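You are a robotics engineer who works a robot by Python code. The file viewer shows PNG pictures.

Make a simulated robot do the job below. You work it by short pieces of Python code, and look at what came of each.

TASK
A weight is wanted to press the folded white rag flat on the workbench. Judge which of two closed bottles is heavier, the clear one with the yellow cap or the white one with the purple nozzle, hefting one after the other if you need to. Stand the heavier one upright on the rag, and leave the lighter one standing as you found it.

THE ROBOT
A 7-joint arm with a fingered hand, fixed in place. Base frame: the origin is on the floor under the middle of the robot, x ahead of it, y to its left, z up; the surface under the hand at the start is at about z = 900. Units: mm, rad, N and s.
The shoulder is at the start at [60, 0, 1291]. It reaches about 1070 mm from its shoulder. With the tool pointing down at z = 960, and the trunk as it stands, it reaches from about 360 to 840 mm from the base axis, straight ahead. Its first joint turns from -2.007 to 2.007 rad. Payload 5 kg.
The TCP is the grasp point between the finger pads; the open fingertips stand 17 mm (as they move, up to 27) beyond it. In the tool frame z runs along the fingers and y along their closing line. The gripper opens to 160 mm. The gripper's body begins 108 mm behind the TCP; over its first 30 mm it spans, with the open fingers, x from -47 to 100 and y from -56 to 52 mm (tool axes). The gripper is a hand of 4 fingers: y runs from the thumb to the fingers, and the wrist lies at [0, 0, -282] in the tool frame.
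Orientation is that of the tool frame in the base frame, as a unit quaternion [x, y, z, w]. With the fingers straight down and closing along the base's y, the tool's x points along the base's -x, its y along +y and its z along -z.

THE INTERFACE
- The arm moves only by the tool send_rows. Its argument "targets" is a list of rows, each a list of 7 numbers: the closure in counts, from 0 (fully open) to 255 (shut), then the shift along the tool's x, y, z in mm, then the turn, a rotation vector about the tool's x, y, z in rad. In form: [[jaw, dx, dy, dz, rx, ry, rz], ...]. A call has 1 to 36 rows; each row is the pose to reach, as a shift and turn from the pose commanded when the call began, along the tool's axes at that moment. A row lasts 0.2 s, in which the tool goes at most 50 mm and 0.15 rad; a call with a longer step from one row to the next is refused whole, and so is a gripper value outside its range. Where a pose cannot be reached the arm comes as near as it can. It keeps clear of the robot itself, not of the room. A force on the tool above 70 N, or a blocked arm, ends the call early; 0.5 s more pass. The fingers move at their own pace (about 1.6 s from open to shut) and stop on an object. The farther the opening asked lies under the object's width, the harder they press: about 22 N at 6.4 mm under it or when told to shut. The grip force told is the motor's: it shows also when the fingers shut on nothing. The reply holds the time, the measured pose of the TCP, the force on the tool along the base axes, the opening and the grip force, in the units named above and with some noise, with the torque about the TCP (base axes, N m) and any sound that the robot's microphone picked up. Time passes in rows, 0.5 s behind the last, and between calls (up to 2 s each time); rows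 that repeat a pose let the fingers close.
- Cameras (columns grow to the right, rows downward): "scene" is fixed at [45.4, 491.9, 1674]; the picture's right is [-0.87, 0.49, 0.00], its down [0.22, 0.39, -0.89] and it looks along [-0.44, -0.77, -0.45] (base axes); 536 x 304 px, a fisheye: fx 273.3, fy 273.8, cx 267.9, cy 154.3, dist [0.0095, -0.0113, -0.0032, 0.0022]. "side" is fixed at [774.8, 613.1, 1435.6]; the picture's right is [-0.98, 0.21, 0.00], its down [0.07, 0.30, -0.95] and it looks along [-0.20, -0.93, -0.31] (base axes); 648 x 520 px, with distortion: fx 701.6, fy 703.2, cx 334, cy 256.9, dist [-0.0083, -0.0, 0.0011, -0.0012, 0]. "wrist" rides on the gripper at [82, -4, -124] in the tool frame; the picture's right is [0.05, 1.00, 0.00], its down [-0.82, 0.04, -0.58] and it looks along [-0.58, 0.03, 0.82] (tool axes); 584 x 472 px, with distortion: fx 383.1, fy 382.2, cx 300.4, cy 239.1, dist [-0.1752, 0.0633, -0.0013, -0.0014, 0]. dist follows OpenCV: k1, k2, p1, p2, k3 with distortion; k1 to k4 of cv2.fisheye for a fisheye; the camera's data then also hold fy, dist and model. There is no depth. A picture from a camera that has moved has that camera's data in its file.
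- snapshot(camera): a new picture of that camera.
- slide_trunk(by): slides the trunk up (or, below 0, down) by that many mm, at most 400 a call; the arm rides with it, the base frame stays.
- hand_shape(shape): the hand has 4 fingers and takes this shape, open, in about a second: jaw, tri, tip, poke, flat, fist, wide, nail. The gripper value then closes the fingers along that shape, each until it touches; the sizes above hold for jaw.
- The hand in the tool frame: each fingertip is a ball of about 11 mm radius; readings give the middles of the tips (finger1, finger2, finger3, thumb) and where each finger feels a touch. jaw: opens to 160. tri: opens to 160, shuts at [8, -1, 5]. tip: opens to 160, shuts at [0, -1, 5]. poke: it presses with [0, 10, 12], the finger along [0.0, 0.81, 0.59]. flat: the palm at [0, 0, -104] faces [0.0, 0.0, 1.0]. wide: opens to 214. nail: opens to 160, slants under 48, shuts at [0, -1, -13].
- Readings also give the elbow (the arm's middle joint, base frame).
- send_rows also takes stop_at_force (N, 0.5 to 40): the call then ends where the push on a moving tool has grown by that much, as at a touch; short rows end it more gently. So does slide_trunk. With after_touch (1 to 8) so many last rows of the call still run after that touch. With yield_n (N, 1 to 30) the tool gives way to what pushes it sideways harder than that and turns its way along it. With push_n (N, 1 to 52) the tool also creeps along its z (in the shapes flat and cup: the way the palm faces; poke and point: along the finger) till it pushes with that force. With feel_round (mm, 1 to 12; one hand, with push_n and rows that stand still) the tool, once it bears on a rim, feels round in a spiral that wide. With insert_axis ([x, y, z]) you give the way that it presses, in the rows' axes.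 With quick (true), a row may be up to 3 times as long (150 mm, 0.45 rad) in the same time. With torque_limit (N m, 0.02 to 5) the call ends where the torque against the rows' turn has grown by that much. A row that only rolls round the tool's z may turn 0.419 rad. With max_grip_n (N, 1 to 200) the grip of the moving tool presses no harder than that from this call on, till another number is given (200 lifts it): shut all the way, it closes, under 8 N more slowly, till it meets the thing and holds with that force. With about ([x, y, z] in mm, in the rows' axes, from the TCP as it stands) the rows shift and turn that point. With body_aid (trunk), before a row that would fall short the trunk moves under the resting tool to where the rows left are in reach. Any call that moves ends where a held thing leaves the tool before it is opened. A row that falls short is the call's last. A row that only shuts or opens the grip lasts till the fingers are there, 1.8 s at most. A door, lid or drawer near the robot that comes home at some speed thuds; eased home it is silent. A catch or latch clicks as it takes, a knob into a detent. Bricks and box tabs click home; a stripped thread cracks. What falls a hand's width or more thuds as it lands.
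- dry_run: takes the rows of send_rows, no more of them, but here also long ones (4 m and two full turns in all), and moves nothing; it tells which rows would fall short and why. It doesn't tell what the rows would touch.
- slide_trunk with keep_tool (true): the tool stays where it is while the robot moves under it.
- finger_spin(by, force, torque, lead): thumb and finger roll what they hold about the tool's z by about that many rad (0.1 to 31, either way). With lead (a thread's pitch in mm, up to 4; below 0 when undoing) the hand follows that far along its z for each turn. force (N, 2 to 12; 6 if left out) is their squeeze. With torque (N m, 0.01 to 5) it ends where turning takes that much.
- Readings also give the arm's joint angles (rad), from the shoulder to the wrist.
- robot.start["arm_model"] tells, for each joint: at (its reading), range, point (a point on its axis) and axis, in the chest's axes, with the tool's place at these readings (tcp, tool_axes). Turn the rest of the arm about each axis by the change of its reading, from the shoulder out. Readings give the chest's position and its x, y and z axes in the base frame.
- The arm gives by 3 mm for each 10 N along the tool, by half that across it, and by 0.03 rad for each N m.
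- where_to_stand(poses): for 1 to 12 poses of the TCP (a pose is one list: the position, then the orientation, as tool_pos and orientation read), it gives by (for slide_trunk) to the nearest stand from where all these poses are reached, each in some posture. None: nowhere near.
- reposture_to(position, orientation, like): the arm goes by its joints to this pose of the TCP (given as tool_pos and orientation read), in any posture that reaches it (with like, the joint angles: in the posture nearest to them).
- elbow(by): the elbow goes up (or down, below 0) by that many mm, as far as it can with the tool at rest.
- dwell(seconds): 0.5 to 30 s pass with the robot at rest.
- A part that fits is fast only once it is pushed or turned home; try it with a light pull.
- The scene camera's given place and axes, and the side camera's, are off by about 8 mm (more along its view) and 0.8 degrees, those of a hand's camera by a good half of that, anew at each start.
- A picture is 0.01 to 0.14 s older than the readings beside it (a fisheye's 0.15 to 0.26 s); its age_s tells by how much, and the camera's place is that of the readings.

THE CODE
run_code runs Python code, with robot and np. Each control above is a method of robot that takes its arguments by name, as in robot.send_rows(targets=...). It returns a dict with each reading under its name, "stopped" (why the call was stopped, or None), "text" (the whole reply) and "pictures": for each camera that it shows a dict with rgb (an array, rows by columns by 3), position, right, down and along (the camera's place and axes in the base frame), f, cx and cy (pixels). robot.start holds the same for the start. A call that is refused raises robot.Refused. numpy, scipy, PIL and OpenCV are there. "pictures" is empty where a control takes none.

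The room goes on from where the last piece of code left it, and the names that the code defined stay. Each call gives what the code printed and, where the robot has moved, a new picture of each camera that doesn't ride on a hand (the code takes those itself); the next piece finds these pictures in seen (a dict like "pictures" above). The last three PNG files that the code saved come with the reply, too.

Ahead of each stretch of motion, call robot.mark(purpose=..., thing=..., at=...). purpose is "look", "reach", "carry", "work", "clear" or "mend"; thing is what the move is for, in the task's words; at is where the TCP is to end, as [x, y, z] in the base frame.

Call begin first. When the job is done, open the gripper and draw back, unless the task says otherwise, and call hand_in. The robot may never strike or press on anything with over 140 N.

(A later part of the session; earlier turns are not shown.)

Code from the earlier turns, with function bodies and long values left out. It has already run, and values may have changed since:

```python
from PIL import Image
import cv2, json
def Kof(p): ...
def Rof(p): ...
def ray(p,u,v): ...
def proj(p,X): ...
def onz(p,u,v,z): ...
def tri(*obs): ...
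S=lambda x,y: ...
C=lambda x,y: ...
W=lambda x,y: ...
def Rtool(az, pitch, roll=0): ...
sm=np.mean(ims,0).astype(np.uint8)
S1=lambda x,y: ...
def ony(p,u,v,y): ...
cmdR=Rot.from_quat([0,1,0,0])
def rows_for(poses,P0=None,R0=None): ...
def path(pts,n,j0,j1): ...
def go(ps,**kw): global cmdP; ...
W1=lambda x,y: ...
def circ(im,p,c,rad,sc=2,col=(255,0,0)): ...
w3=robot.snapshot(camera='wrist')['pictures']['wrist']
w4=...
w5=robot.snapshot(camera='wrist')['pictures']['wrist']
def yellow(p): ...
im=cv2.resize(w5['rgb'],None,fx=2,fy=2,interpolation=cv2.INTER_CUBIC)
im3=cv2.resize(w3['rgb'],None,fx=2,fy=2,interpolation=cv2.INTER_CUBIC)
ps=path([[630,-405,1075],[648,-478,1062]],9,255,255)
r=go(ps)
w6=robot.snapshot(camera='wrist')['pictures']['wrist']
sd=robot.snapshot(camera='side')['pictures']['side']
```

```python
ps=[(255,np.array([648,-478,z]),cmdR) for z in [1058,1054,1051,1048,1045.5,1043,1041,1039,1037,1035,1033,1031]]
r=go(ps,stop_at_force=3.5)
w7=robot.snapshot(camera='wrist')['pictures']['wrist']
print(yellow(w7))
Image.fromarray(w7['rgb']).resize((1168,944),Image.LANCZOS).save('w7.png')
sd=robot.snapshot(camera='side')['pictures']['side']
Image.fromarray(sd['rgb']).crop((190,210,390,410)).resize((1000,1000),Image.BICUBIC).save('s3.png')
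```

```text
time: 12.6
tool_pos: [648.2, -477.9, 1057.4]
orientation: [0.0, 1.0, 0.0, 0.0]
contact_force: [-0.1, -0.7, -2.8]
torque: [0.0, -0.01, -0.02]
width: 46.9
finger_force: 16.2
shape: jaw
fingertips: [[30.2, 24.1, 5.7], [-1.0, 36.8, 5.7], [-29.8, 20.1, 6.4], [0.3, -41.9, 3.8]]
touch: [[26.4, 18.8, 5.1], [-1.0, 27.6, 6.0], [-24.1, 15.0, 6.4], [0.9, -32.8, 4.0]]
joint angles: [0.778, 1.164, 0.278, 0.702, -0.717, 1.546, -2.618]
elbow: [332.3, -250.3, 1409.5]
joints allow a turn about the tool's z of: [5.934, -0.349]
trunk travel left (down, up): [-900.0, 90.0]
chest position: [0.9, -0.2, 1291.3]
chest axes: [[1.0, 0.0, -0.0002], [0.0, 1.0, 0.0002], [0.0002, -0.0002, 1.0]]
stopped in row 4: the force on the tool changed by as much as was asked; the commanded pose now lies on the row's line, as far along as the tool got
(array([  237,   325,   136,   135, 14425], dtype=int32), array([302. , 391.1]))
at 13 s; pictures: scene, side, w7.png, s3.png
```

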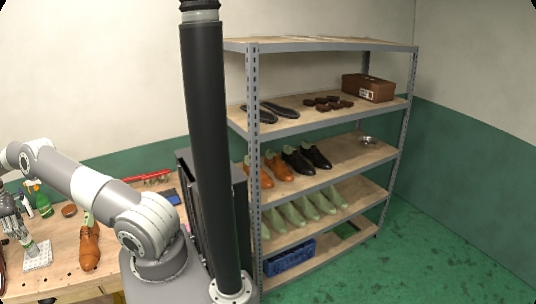

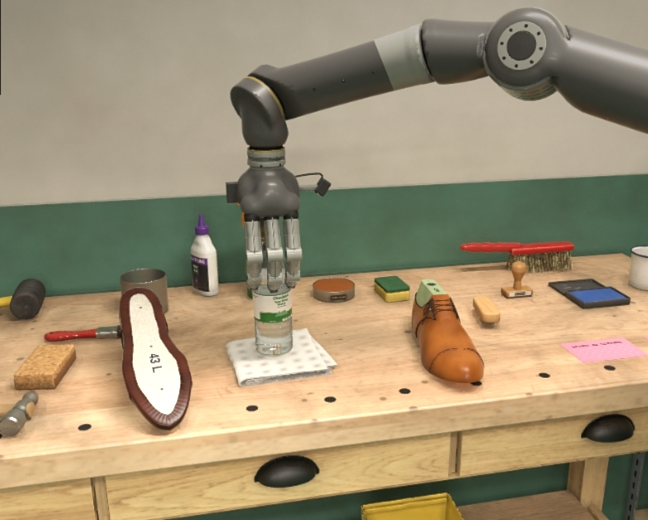

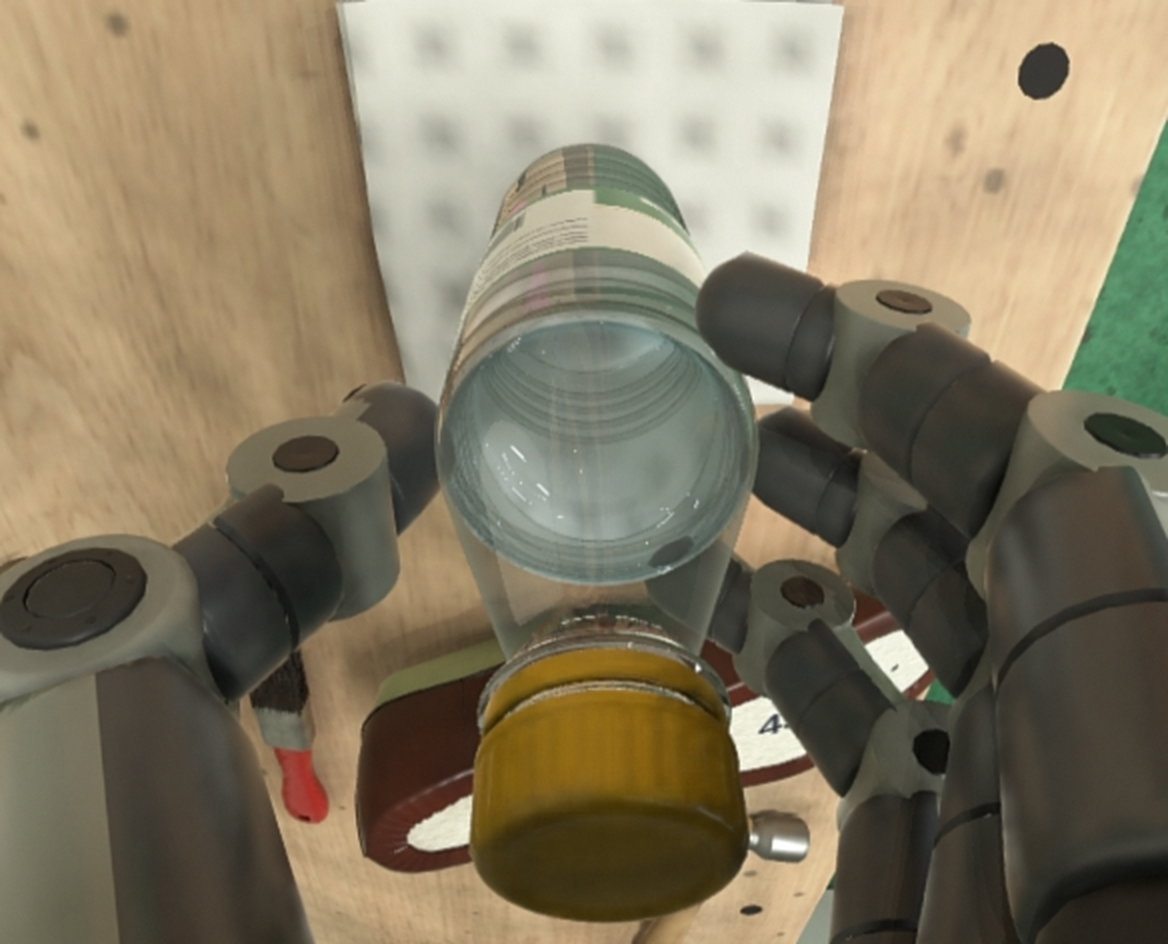

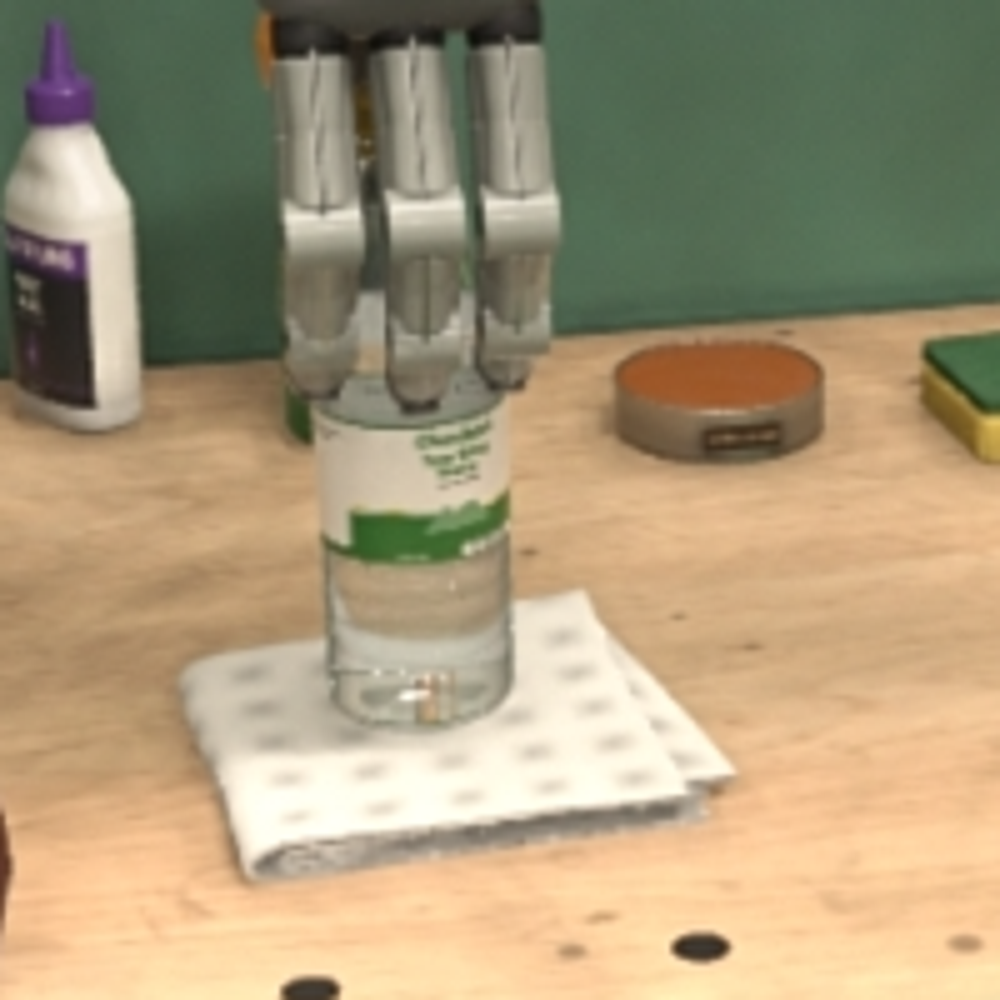

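```python
cmdP=np.array([648,-478,1056.0])
ps=[(255,np.array([648,-478,z]),cmdR) for z in [1055,1054,1054,1054,1054]]
r=go(ps)
```

```text
time: 13.7
tool_pos: [648.1, -478.2, 1057.2]
orientation: [0.0, 1.0, 0.0, 0.0]
contact_force: [-0.4, -0.2, 0.1]
mean force: [-0.64, -0.53, -0.16]
torque: [0.06, 0.02, -0.01]
width: 46.9
finger_force: 15.6
shape: jaw
fingertips: [[30.2, 24.1, 5.7], [-1.0, 36.8, 5.7], [-29.8, 20.1, 6.4], [0.3, -41.9, 3.8]]
touch: [[26.4, 17.3, 6.1], [-1.5, 28.0, 6.0], [-24.8, 15.3, 5.7], [1.8, -32.5, 4.1]]
joint angles: [0.778, 1.166, 0.278, 0.702, -0.717, 1.546, -2.618]
elbow: [331.5, -254.4, 1408.6]
joints allow a turn about the tool's z of: [5.934, -0.349]
trunk travel left (down, up): [-900.0, 90.0]
chest position: [0.8, -0.1, 1291.4]
chest axes: [[1.0, 0.0, -0.0001], [0.0, 1.0, 0.0002], [0.0001, -0.0002, 1.0]]
at 14 s; pictures: scene, side
```

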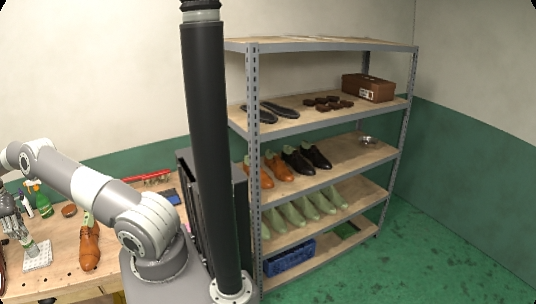

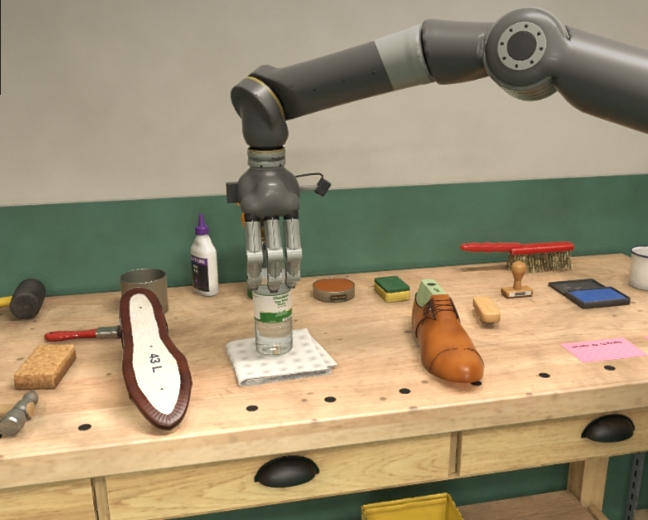

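```python
robot.mark(purpose='clear',thing='clear bottle with the yellow cap',at=[560,-445,1200])
r=go([(70,cmdP.copy(),cmdR)])
w8=robot.snapshot(camera='wrist')['pictures']['wrist']
print(yellow(w8))
Image.fromarray(w8['rgb']).resize((1168,944),Image.LANCZOS).save('w8.png')
ps=path([[644,-477,1110],[620,-468,1165],[560,-445,1200]],8,70,0)
print([p.round() for j,p,R in ps]); print(robot.dry_run(targets=rows_for(ps))['text'])
```

```text
time: 16.4
tool_pos: [648.5, -479.5, 1057.6]
orientation: [0.0, 1.0, -0.001, 0.0]
contact_force: [0.1, -0.7, 0.1]
mean force: [-0.16, -0.17, -0.49]
torque: [-0.01, 0.01, 0.01]
width: 115.9
finger_force: 0.1
shape: jaw
fingertips: [[30.0, 67.6, 5.5], [0.1, 67.9, 7.0], [-30.5, 67.4, 7.2], [0.4, -70.1, 3.5]]
joint angles: [0.778, 1.168, 0.276, 0.698, -0.717, 1.546, -2.62]
elbow: [332.4, -251.4, 1409.9]
joints allow a turn about the tool's z of: [5.934, -0.349]
trunk travel left (down, up): [-900.0, 90.0]
chest position: [0.8, -0.1, 1291.3]
chest axes: [[1.0, 0.0, -0.0001], [0.0, 1.0, 0.0001], [0.0001, -0.0001, 1.0]]
(array([  215,   317,   141,   138, 15932], dtype=int32), array([286.1, 386.1]))
[array([ 648., -478., 1062.]), array([ 647., -478., 1084.]), array([ 643., -477., 1114.]), array([ 632., -472., 1147.]), array([ 611., -465., 1174.]), array([ 587., -455., 1189.]), array([ 567., -448., 1197.]), array([ 560., -445., 1200.])]
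every row is in reach
fingertips at the last pose, as now bent (base frame): [[530.0, -377.0, 1196.0], [560.0, -377.0, 1195.0], [590.0, -377.0, 1195.0], [560.0, -515.0, 1197.0]]
at 16 s; pictures: scene, side, w8.png
```

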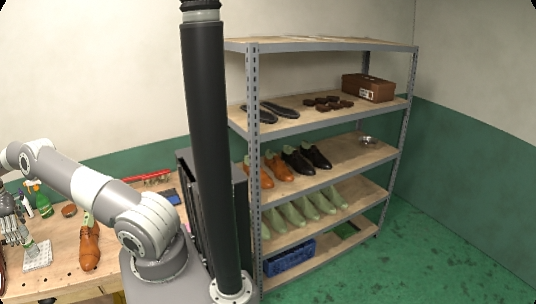

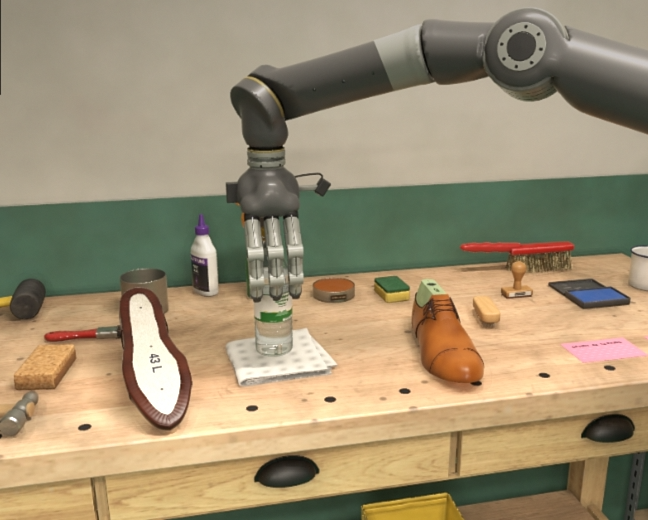

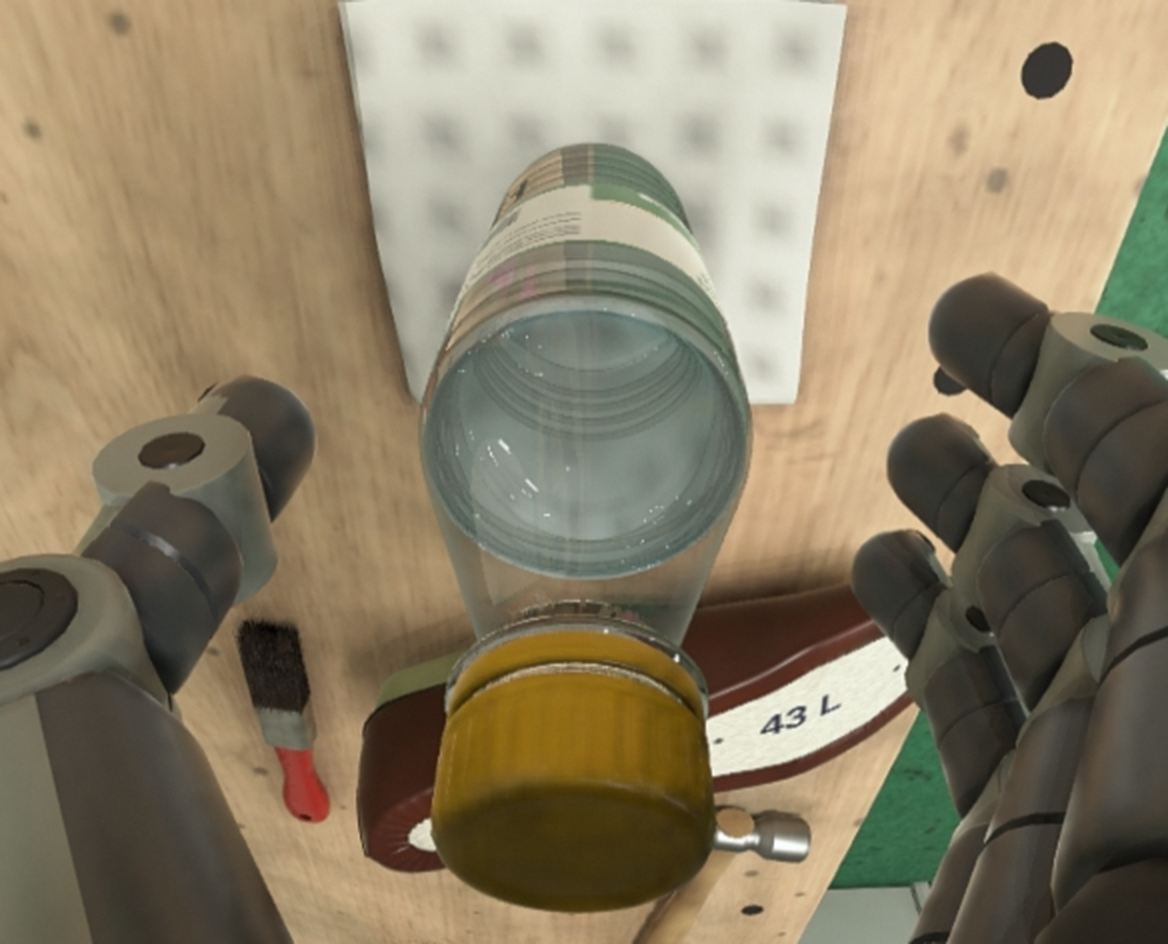

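```python
r=go(ps)
w9=robot.snapshot(camera='wrist')['pictures']['wrist']
Image.fromarray(w9['rgb']).resize((1168,944),Image.LANCZOS).save('w9.png')
sd=robot.snapshot(camera='side')['pictures']['side']
Image.fromarray(np.hstack([sm[190:420,170:380],sd['rgb'][190:420,170:380]])).resize((1680,920),Image.BICUBIC).save('s3.png')
```

```text
time: 18.3
tool_pos: [558.8, -445.3, 1201.8]
orientation: [0.0, 1.0, -0.001, 0.001]
contact_force: [-0.6, -0.1, -0.2]
torque: [0.02, 0.03, 0.0]
width: 160.1
finger_force: 0.1
shape: jaw
fingertips: [[29.8, 91.1, 6.0], [-0.9, 90.2, 7.2], [-30.2, 89.2, 7.0], [0.7, -91.9, 4.0]]
joint angles: [0.897, 0.721, 0.297, 1.164, -0.648, 1.525, -2.63]
elbow: [247.8, -214.7, 1558.2]
joints allow a turn about the tool's z of: [6.283, -0.524]
trunk travel left (down, up): [-900.0, 90.0]
chest position: [0.8, -0.1, 1291.3]
chest axes: [[1.0, 0.0, -0.0001], [0.0, 1.0, 0.0001], [0.0001, -0.0001, 1.0]]
at 18 s; pictures: scene, side, w9.png, s3.png
```

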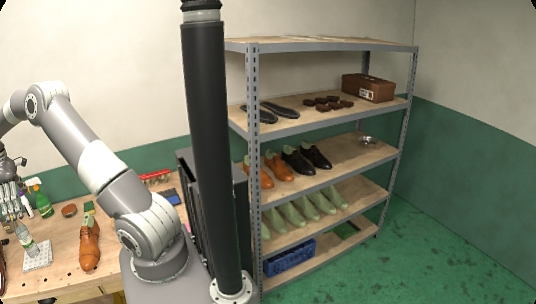

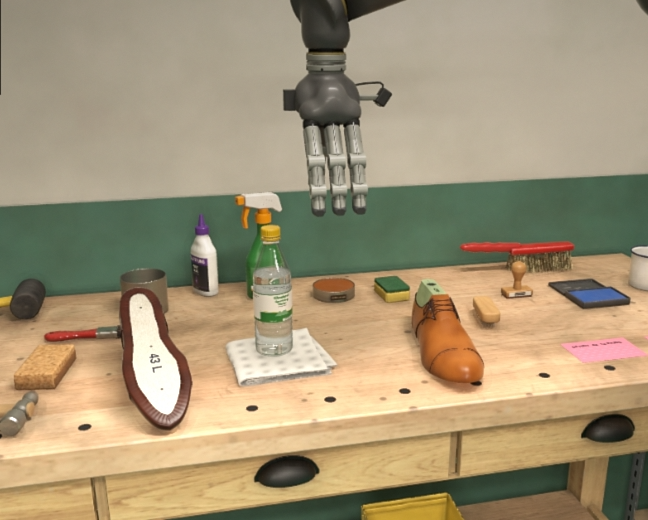

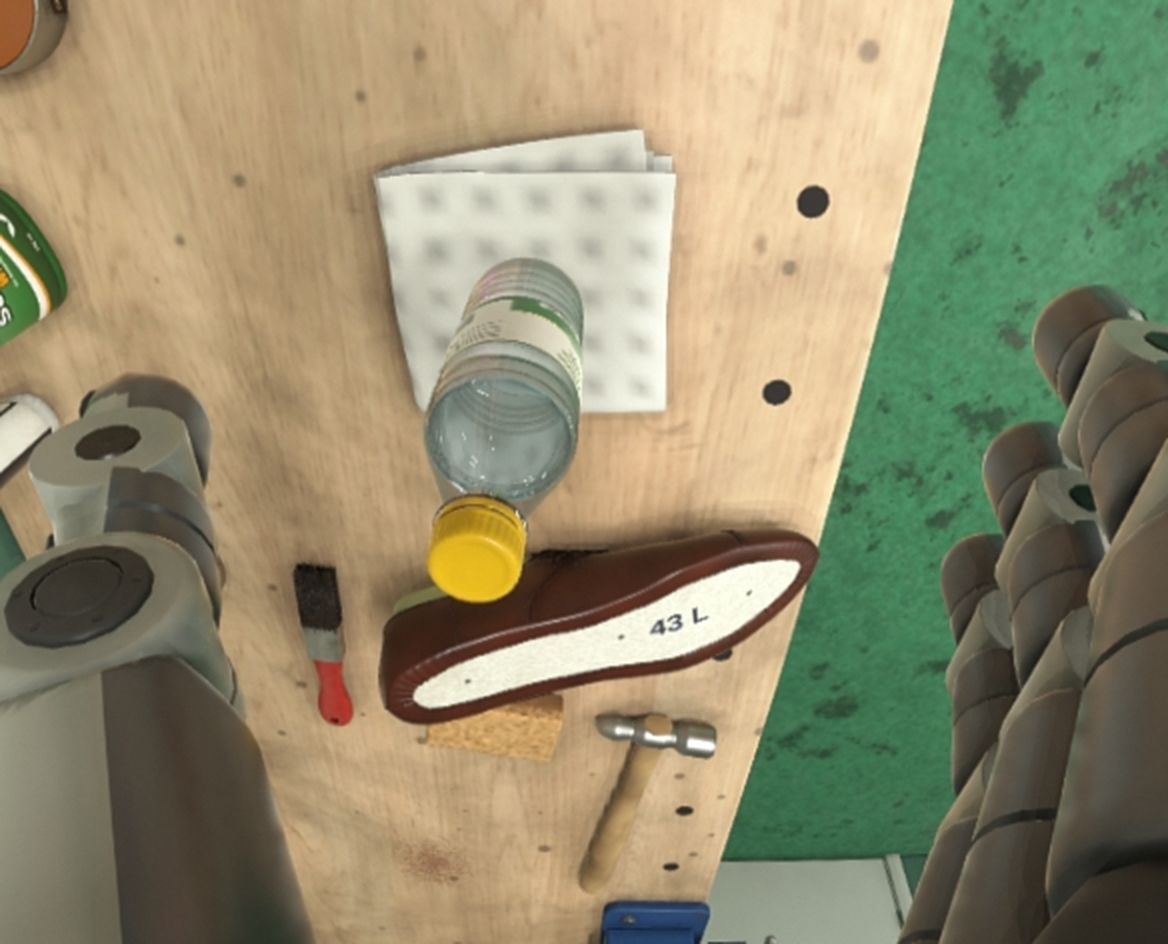

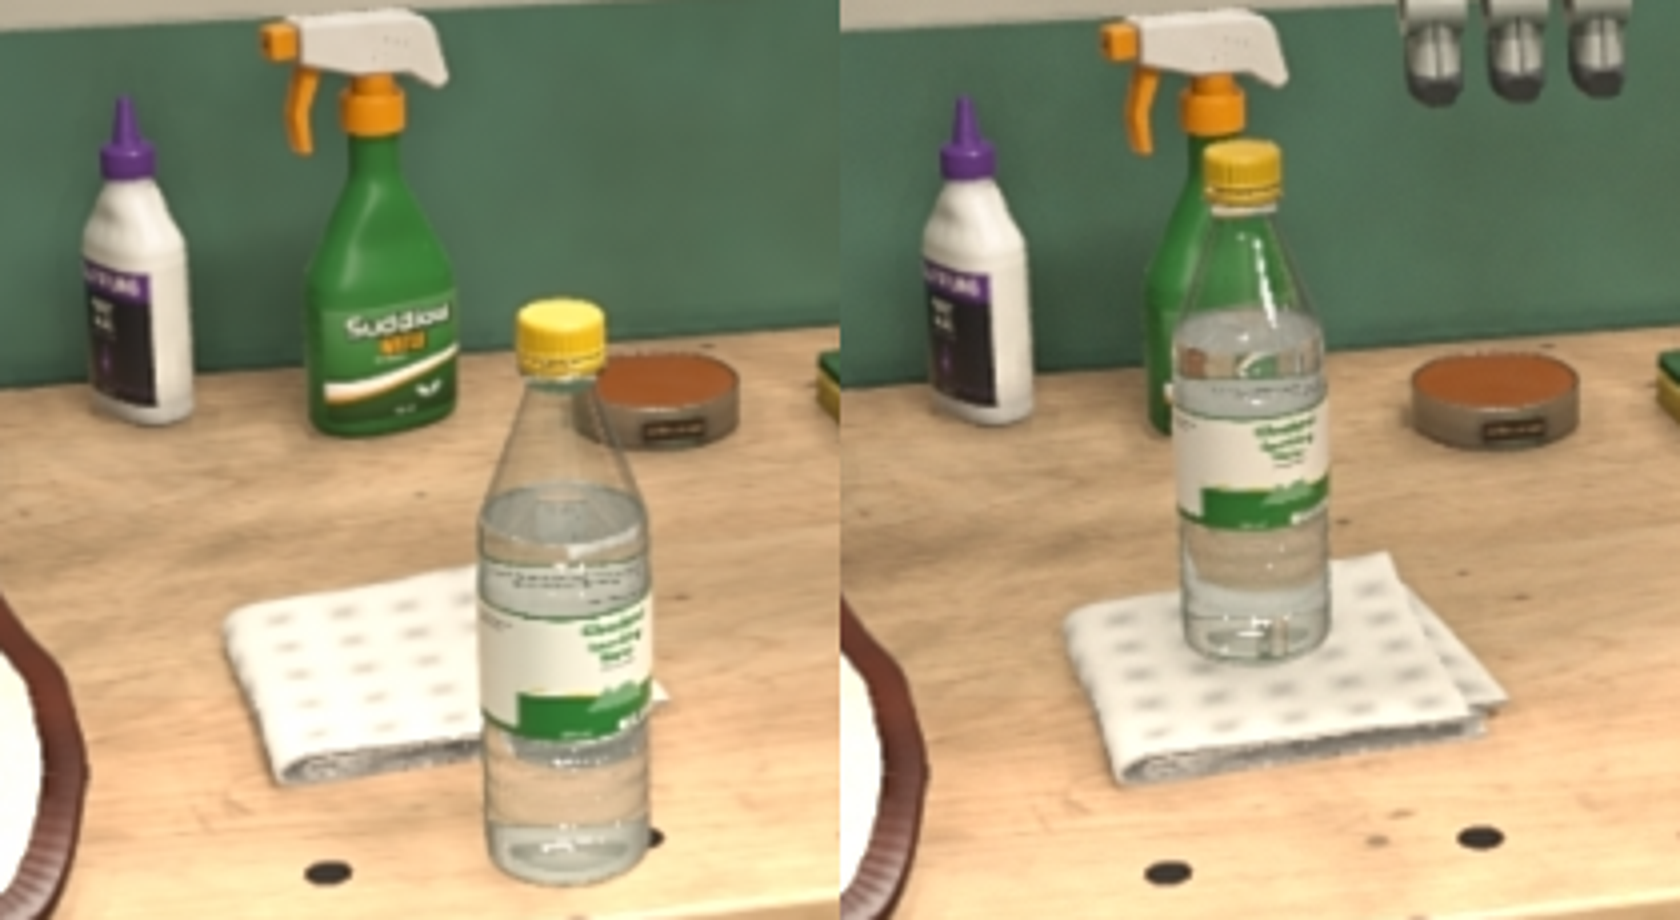

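Request:
hand_in()

```text
Handed in.
```

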